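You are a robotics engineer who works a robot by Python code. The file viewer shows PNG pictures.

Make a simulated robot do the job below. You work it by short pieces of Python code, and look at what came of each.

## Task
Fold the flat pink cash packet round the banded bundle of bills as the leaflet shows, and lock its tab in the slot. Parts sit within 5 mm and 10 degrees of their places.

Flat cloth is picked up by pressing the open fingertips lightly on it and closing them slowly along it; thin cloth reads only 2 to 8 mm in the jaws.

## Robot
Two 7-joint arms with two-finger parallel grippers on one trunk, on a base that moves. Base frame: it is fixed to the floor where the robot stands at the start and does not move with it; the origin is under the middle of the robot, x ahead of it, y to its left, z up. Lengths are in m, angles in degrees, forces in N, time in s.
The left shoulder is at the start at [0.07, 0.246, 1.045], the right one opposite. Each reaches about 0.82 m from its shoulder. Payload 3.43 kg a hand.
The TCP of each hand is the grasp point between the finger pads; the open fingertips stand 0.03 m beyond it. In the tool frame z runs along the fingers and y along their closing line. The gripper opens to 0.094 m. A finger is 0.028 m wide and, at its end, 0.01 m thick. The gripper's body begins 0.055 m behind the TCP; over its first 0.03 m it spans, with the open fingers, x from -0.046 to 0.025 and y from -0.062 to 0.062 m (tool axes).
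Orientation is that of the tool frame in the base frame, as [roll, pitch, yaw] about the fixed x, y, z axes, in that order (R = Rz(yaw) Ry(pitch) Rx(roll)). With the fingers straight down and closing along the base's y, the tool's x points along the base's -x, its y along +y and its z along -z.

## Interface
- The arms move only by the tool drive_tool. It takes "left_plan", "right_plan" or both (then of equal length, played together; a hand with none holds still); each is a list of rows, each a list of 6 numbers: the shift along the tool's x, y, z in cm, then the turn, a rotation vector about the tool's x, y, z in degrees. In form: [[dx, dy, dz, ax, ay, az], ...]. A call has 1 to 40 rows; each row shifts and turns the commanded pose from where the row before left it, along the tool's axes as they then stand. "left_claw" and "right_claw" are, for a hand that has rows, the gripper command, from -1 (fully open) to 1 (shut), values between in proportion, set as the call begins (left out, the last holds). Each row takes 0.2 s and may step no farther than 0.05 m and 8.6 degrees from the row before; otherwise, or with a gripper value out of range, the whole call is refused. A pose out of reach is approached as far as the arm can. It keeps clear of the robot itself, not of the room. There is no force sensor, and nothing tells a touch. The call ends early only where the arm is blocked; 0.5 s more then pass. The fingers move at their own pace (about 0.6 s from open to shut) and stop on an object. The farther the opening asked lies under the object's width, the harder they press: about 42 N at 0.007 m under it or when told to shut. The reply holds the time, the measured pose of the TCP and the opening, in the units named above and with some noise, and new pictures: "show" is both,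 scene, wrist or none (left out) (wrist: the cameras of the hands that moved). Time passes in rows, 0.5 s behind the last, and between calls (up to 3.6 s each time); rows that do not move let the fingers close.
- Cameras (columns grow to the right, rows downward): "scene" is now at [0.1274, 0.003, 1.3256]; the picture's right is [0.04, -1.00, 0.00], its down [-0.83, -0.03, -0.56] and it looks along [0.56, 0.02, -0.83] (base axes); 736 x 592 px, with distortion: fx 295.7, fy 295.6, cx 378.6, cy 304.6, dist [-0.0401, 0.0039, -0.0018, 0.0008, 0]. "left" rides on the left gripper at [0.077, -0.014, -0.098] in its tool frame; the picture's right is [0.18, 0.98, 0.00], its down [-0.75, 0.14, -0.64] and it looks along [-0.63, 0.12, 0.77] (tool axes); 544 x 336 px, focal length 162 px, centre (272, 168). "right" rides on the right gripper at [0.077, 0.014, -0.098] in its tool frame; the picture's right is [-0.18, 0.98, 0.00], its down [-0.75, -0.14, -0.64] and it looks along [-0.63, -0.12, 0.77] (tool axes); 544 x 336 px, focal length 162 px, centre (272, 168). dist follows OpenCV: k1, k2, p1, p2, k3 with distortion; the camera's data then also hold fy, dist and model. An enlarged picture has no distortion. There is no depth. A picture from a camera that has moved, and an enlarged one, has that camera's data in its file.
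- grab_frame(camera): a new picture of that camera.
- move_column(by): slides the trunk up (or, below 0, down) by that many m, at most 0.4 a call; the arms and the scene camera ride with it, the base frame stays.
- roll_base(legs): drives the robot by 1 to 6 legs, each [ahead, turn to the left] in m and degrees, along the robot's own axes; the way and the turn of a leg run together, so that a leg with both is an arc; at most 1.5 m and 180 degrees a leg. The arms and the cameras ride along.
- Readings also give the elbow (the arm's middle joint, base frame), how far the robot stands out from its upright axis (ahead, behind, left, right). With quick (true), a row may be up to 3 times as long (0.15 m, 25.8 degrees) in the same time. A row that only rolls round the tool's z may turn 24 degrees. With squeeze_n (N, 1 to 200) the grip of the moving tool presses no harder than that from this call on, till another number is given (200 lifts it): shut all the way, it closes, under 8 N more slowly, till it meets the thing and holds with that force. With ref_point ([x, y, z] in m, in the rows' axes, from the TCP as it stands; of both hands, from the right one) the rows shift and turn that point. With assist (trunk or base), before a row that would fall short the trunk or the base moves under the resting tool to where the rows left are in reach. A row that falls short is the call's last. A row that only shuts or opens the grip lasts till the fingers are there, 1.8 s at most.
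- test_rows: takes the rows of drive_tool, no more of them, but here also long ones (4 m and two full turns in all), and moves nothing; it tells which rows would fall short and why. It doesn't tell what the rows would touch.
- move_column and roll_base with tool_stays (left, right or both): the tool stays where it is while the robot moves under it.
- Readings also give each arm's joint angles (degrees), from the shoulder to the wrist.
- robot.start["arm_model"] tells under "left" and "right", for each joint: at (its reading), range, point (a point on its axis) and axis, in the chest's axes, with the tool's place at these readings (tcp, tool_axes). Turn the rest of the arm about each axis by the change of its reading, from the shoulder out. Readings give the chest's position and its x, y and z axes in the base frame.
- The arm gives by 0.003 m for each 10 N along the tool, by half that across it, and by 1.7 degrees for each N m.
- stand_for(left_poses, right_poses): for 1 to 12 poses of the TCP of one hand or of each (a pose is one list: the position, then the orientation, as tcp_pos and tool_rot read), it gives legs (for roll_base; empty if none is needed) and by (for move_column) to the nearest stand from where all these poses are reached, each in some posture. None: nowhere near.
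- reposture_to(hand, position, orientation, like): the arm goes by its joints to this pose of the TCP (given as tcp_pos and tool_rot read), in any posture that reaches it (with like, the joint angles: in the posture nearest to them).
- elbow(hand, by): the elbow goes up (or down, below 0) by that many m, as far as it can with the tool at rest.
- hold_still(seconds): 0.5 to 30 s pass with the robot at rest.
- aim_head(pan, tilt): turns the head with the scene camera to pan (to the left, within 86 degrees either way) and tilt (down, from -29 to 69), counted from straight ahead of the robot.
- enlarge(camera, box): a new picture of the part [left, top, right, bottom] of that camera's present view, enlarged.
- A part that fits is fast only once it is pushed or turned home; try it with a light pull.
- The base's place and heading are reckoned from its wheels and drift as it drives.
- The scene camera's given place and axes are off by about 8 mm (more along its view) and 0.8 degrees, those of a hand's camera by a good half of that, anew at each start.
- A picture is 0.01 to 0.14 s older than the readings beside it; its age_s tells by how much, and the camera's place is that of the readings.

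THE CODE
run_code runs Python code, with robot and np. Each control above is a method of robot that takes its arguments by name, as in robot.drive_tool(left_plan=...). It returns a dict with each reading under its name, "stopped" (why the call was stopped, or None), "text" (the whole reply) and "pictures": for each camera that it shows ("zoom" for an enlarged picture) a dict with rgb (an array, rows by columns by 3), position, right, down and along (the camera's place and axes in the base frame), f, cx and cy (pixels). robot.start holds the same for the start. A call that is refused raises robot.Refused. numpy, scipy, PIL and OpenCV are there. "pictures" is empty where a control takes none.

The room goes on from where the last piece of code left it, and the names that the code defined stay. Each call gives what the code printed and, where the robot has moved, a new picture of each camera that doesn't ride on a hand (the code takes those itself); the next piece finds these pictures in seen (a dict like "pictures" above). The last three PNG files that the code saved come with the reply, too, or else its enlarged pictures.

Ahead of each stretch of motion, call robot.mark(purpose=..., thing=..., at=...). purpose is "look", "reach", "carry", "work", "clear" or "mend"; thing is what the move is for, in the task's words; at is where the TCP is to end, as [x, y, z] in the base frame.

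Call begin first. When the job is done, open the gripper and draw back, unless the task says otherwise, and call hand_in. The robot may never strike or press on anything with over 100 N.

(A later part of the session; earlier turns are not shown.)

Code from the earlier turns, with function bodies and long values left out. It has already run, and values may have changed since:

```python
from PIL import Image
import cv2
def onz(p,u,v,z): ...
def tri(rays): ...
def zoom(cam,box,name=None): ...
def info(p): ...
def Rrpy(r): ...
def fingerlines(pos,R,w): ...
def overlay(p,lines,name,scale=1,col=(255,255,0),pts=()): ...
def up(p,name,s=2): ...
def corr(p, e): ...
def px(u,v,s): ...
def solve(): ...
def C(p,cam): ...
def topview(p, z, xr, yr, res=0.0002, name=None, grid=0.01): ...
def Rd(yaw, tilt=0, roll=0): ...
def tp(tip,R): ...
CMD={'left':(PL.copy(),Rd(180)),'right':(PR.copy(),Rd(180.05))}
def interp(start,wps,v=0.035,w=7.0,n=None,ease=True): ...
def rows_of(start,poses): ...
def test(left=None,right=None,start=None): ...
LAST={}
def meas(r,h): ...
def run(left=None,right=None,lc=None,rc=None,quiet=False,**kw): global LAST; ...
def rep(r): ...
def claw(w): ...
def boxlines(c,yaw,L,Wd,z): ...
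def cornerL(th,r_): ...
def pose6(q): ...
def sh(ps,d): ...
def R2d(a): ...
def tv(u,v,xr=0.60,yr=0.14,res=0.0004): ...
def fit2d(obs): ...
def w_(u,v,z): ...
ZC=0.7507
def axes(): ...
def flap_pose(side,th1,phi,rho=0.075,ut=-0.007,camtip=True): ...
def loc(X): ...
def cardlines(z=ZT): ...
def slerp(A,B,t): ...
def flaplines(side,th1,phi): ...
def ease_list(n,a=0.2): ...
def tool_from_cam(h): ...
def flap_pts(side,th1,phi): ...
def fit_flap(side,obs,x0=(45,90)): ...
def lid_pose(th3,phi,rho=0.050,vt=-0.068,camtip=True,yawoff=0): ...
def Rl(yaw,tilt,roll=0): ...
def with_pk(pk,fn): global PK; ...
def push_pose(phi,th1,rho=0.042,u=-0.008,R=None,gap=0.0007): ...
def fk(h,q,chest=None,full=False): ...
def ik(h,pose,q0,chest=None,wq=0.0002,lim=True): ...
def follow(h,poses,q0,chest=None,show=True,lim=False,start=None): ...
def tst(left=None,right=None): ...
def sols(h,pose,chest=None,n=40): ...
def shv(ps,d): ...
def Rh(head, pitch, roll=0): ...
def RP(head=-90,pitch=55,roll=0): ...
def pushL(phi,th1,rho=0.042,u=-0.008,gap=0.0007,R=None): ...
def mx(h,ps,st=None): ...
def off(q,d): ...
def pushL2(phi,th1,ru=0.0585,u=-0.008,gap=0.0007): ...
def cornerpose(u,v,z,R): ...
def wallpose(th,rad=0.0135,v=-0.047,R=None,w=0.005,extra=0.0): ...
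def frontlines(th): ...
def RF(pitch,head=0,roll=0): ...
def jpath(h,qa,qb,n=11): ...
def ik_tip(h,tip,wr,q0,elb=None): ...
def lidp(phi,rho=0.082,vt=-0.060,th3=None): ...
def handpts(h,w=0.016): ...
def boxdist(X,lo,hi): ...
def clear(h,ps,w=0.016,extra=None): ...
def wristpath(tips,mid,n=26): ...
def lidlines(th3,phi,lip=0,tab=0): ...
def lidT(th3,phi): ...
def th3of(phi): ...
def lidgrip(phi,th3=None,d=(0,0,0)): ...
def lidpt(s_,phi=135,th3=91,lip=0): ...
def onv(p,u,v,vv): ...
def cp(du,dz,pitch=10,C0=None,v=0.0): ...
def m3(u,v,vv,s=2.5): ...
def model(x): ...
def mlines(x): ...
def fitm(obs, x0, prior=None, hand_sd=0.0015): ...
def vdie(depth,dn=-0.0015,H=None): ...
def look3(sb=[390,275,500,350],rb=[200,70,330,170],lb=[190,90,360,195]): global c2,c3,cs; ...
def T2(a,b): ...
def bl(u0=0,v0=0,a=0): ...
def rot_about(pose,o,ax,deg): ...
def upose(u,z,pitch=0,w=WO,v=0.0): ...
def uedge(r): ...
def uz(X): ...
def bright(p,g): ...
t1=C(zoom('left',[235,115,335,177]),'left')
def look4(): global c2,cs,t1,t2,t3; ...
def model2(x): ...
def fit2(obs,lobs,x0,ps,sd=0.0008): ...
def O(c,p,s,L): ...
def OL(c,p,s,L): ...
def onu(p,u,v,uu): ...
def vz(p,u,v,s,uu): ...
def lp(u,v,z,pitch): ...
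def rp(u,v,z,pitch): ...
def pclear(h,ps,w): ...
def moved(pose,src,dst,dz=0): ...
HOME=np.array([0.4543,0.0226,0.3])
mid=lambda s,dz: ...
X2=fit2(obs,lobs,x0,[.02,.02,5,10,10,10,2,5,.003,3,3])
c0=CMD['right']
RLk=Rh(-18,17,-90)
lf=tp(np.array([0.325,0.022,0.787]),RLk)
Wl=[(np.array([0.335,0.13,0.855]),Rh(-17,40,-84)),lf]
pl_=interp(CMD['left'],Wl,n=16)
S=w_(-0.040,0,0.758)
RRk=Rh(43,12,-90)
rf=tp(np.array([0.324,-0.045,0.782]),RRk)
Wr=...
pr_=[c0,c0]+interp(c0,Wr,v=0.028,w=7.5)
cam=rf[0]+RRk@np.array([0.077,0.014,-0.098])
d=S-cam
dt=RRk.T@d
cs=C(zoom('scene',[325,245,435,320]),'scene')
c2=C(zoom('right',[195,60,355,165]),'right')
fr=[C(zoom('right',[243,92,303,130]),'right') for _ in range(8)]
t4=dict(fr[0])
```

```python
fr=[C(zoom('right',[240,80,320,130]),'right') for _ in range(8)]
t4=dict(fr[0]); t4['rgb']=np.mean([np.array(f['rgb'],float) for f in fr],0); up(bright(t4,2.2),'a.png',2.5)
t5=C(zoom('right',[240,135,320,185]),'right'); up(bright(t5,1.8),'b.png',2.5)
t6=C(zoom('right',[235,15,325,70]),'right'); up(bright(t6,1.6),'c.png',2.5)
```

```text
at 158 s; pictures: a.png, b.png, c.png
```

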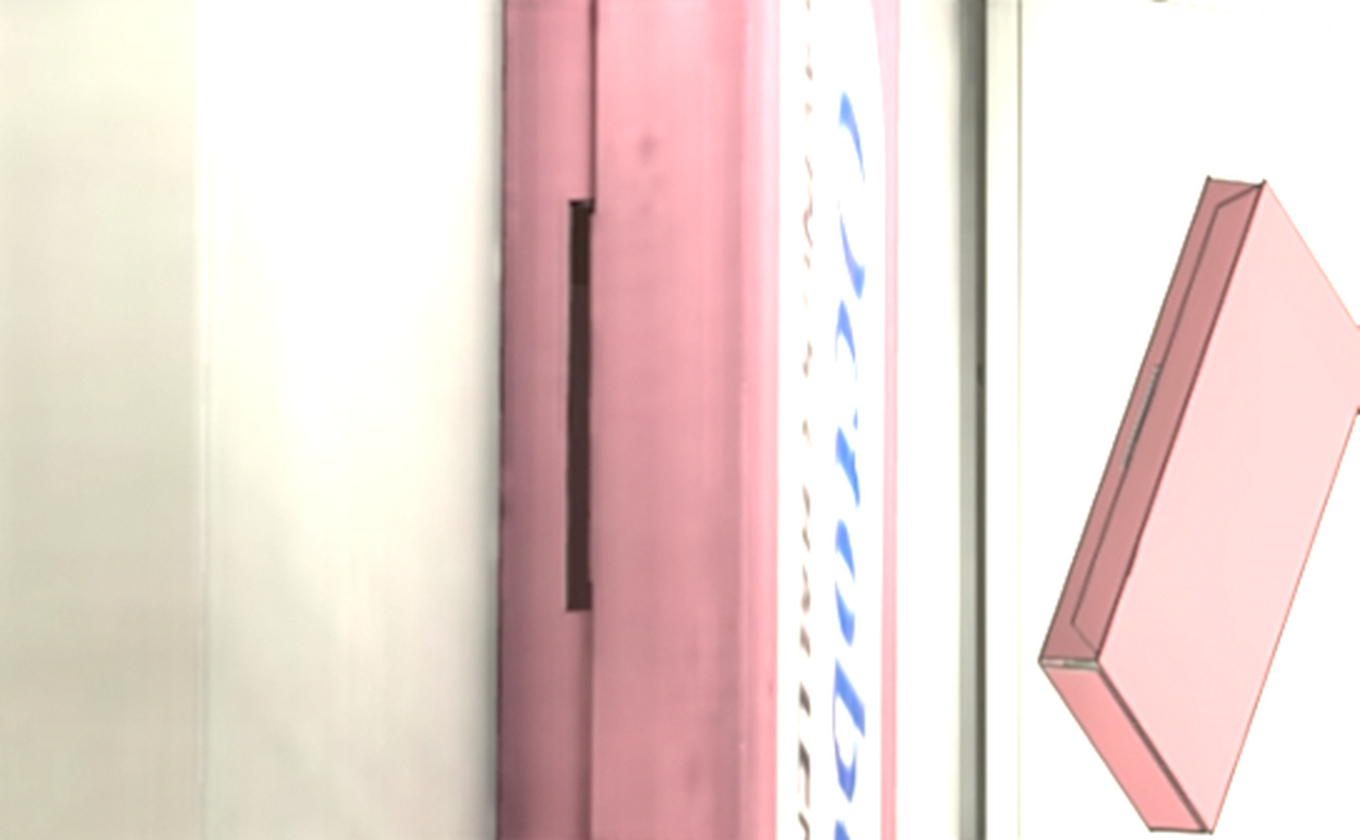

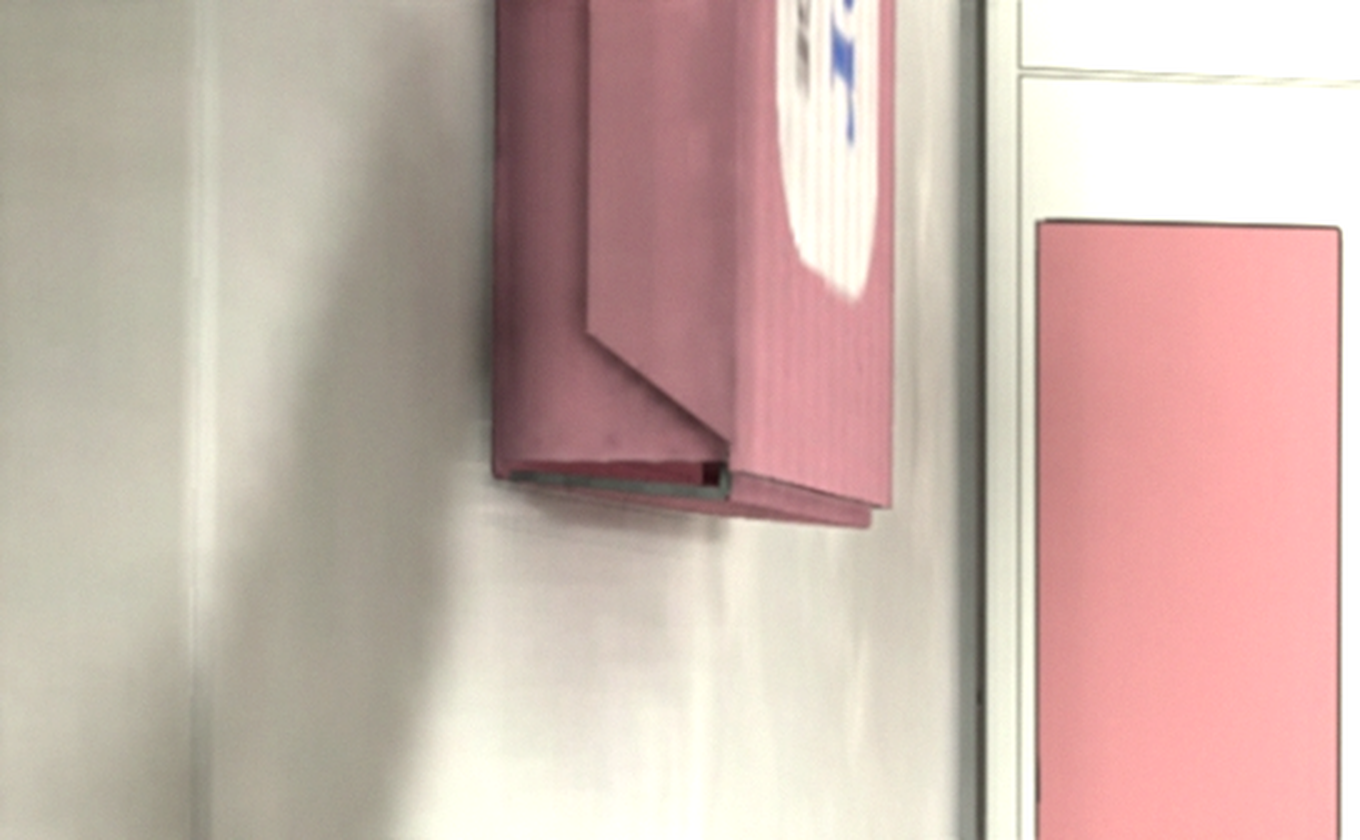

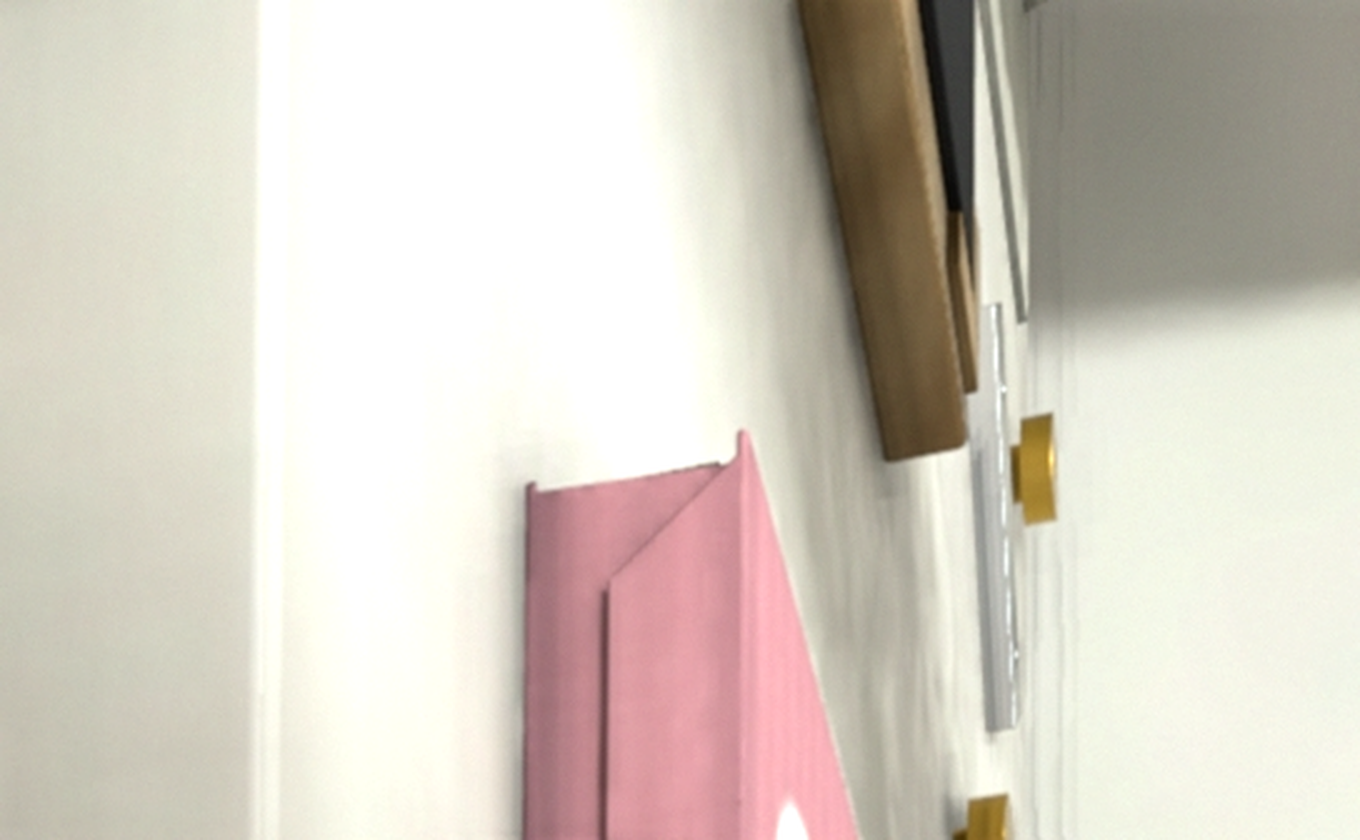

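```python
obs=O('scene',cs,1.5,[('H4L+',211,304),('H4R+',909,319),('H5L+',177,576),('lipL+',231,612),('lipR+',872,625),('H5R+',923,595),('FL',187,627),('FR',915,642),('slotBL+',473,618),('slotBR+',625,622)])
obs+=O('right',t4,2.5,[('slotBL+',569,200),('slotBR+',567,610)])+O('right',t5,2.5,[('lipR+',588,334),('H5R+',738,472),('H4R+',891,508),('FR',497,477)])+O('right',t6,2.5,[('lipL+',610,578),('H5L+',746,430),('FL',531,483)])
x0=X2.copy(); x0[:3]=HOME; x0[8:]=0
X2=fit2(obs,[],x0,[.02,.02,5,10,10,10,2,5,.0003,.3,.3]); PK=np.array(X2[:3]); U,V=axes()
print('off home',((PK[:2]-HOME[:2])*1000).round(1),(PK[2]-HOME[2]).round(1))
sl=vz(t4,569,200,2.5,-.0404); sr=vz(t4,567,610,2.5,-.0404); print('slot',sl,sr)
for uu in(-.036,-.034,-.031,-.028): print('band left edge if face at',uu,vz(t4,580,285,2.5,uu)-[(sl[0]+sr[0])/2,0])
A=vz(t5,515,481,2.5,-.039);B=vz(t5,727,499,2.5,-.0378); print('right wall',A,B,np.degrees(np.arctan2(A[0]-B[0],B[1]-A[1])).round(1))
A=vz(t5,515,463,2.5,-.0404);B=vz(t5,722,460,2.5,-.0404); print('front wall edge',A,B,np.degrees(np.arctan2(A[0]-B[0],B[1]-A[1])).round(1))
for nm,uv,z in [('R top front',(932,586),.0207),('R top back',(920,335),.0207),('H5R',(923,595),.0227),('H4R',(909,319),.0227),('L front top',(178,579),.018),('L bot',(187,620),.002)]:
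    print(nm,uz(onz(cs,*px(*uv,1.5),ZC+z)))
z1=C(zoom('scene',[336,284,362,305]),'scene'); up(bright(z1,1.6),'a.png',1.5)
z2=C(zoom('scene',[400,285,426,306]),'scene'); up(bright(z2,1.6),'b.png',1.5)
```

```text
fit [0.4541 0.0235] yaw,th3,phi,lip,tab,wall [  0.5  87.6 180.5  92.6 102.3  94.8] dz -0.1 tilt [ 0.2 -0.1] shifts [-0.4 -0.5 -0.3  0.4  0.5 -0.5  0.   0.   0. ]
res [-0.3  0.5  1.  -0.2 -0.3  0.3  1.3  0.  -2.7  0.5  0.3 -0.9 -0.9 -0.9
  0.7 -0.3 -0.1  0.4  0.5  0.1 -0.2  0.1 -0.7  0.6 -1.  -0.8  0.9 -0.3
  0.7  0.3 -0.1  0.6 -0.9  0.9  1.1 -0.6  0.4 -0.5]
H4C [40.5 21.7]; H5C [-41.5  21.2]; H6C [-40.8   8.3]; tabC [-33.1  10.4]; wallC [-38.2  19.6]; slotTC+ [-39.7  11. ]; slotBC+ [-40.1   5.6]; FC [-39.9   0. ]; 
off home [-0.2  0.9] 0.2
slot [18.1  5.4] [-17.6   5.6]
band left edge if face at -0.036 [12.45  5.2 ]
band left edge if face at -0.034 [13.35  4.7 ]
band left edge if face at -0.031 [14.85  3.9 ]
band left edge if face at -0.028 [16.25  3.1 ]
right wall [-86.1   1.2] [-87.7  19.7] 4.9
front wall edge [-84.7   1.6] [-84.5  19.8] -0.6
R top front [-39.  -88.6  20.7]
R top back [ 36.4 -88.7  20.7]
H5R [-43.  -86.2  22.7]
H4R [ 39.7 -86.   22.7]
L front top [-39.9  85.7  18. ]
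L bot [-40.3  85.3   2. ]
at 158 s; pictures: a.png, b.png
```

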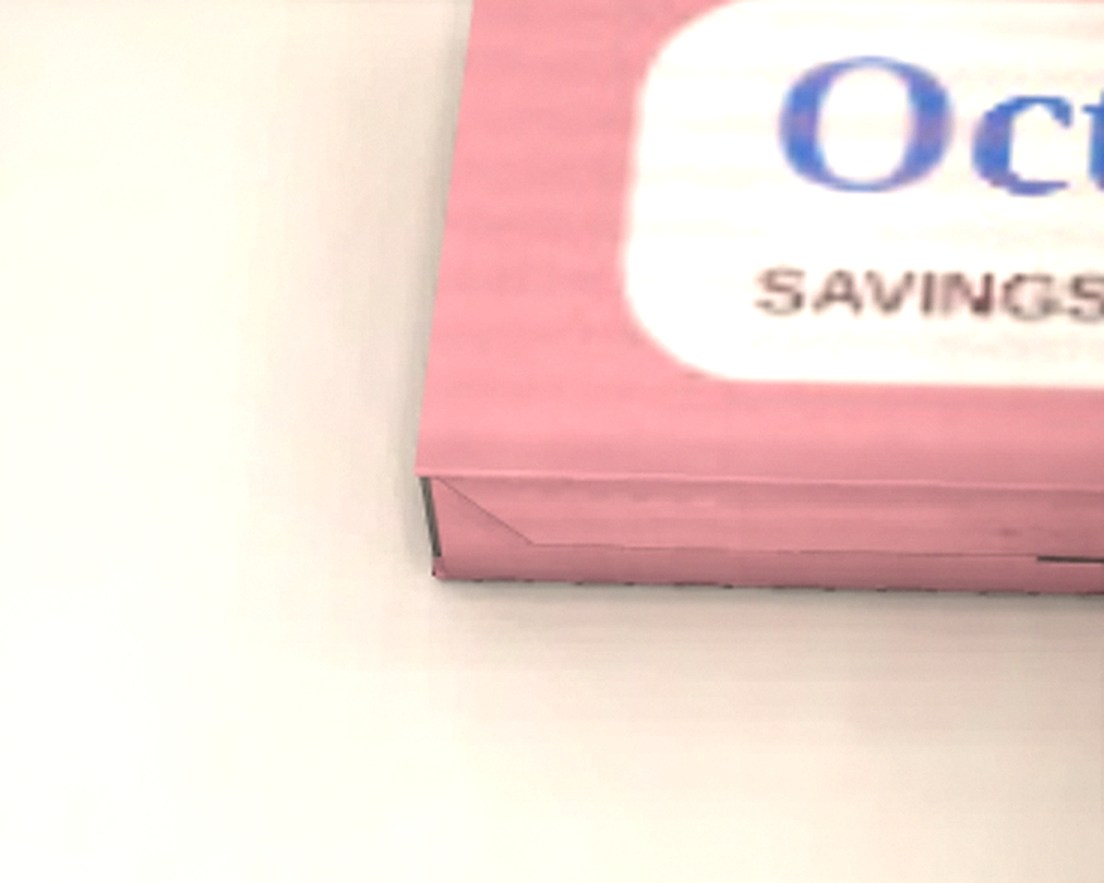

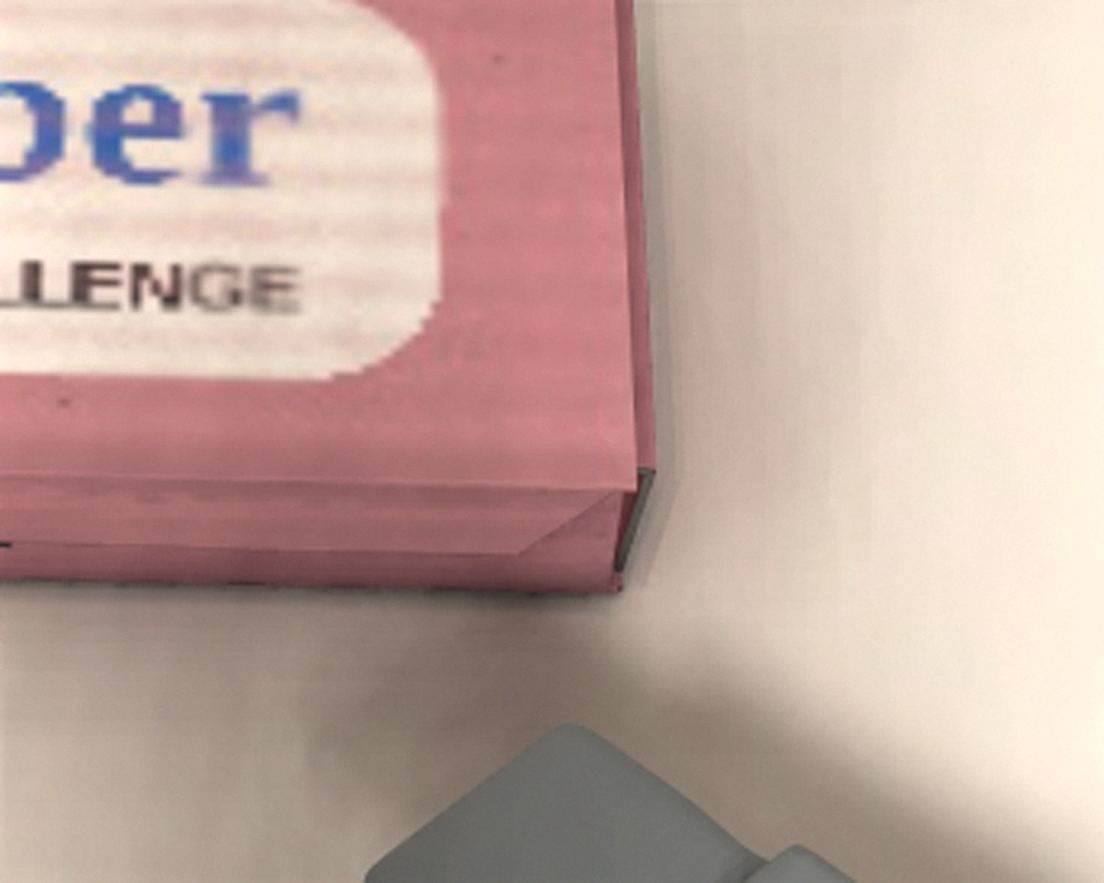

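```python
im=np.array(t1['rgb']).astype(np.float32)
A=np.array(px(704,140,2.5));B=np.array(px(591,573,2.5)); e=(B-A)/np.linalg.norm(B-A); nrm=np.array([e[1],-e[0]])
s=np.arange(-15,np.linalg.norm(B-A)+15,0.5); t=np.arange(-6,30,0.125)
Pp=A[None,None]+s[None,:,None]*e+t[:,None,None]*nrm
Wp=cv2.remap(im,Pp[...,0].astype(np.float32),Pp[...,1].astype(np.float32),cv2.INTER_CUBIC)[::-1]
Wp=cv2.GaussianBlur(Wp,(0,0),sigmaX=3,sigmaY=2)
out=np.clip((np.clip(Wp,0,None)/40)**0.8*255,0,255).astype(np.uint8)
Image.fromarray(out).resize((out.shape[1]*3,out.shape[0]*2),Image.LANCZOS).save('a.png')
for lo,hi in((20,50),(60,120),(125,145),(155,170)):
    m=(s>lo)&(s<hi); pr=Wp[::-1][:,m].mean(1)
    print(lo,hi,[ (int(t[i]),*pr[i].round(0).astype(int).tolist()) for i in range(48,len(t)-60,12)])
print(t1['position'],t1['f'])
```

```text
20 50 [(0, 21, 10, 9), (1, 12, 5, 4), (3, 11, 6, 5), (4, 11, 6, 5), (6, 11, 6, 5), (7, 11, 6, 5), (9, 11, 6, 5), (10, 12, 5, 4), (12, 19, 9, 7), (13, 27, 13, 12), (15, 31, 15, 14), (16, 32, 16, 15), (18, 30, 15, 14), (19, 29, 14, 13), (21, 30, 15, 14)]
60 120 [(0, 17, 8, 7), (1, 11, 5, 4), (3, 11, 5, 4), (4, 11, 5, 4), (6, 11, 5, 4), (7, 11, 5, 4), (9, 11, 5, 4), (10, 12, 6, 4), (12, 17, 8, 6), (13, 18, 8, 6), (15, 20, 8, 7), (16, 20, 9, 8), (18, 18, 8, 7), (19, 17, 7, 6), (21, 16, 7, 6)]
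125 145 [(0, 17, 7, 6), (1, 10, 4, 3), (3, 9, 4, 4), (4, 9, 4, 4), (6, 9, 4, 4), (7, 9, 4, 3), (9, 10, 4, 4), (10, 11, 4, 4), (12, 16, 7, 6), (13, 22, 9, 9), (15, 27, 13, 12), (16, 26, 13, 13), (18, 25, 13, 12), (19, 24, 13, 12), (21, 21, 10, 9)]
155 170 [(0, 31, 16, 16), (1, 7, 1, 0), (3, 7, 3, 2), (4, 7, 3, 2), (6, 6, 3, 2), (7, 6, 3, 2), (9, 6, 3, 2), (10, 8, 3, 2), (12, 17, 6, 6), (13, 32, 17, 17), (15, 46, 27, 27), (16, 53, 32, 33), (18, 54, 33, 33), (19, 55, 34, 35), (21, 55, 34, 34)]
[0.241639   0.00553678 0.72015124] 880.5
at 158 s; pictures: a.png
```

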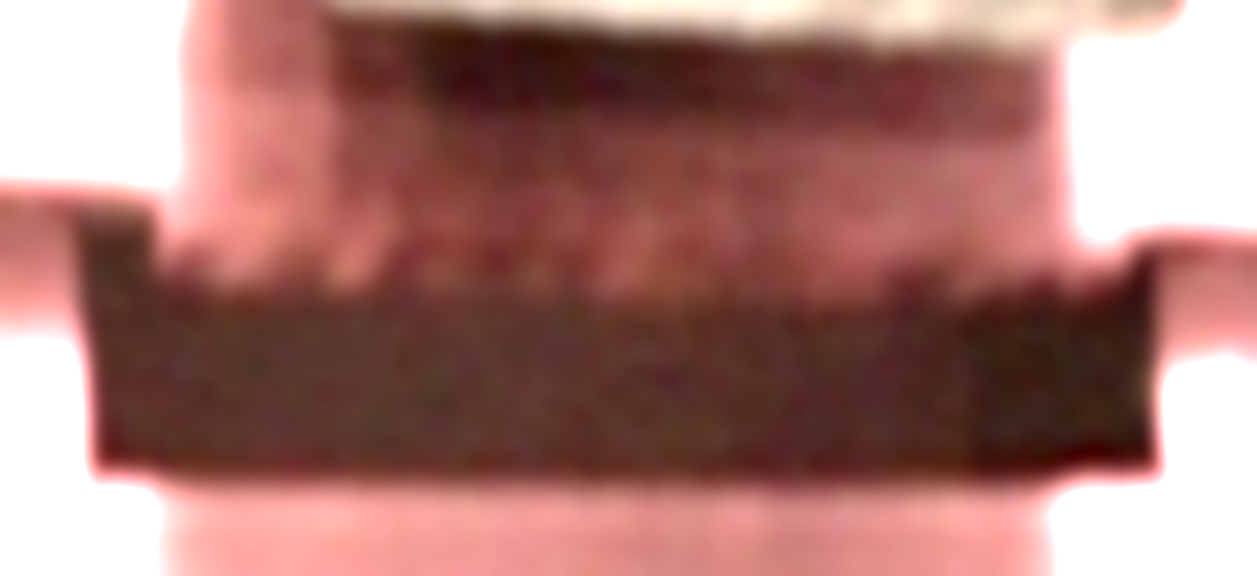

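Request:
hand_in()

```text
Handed in.
```

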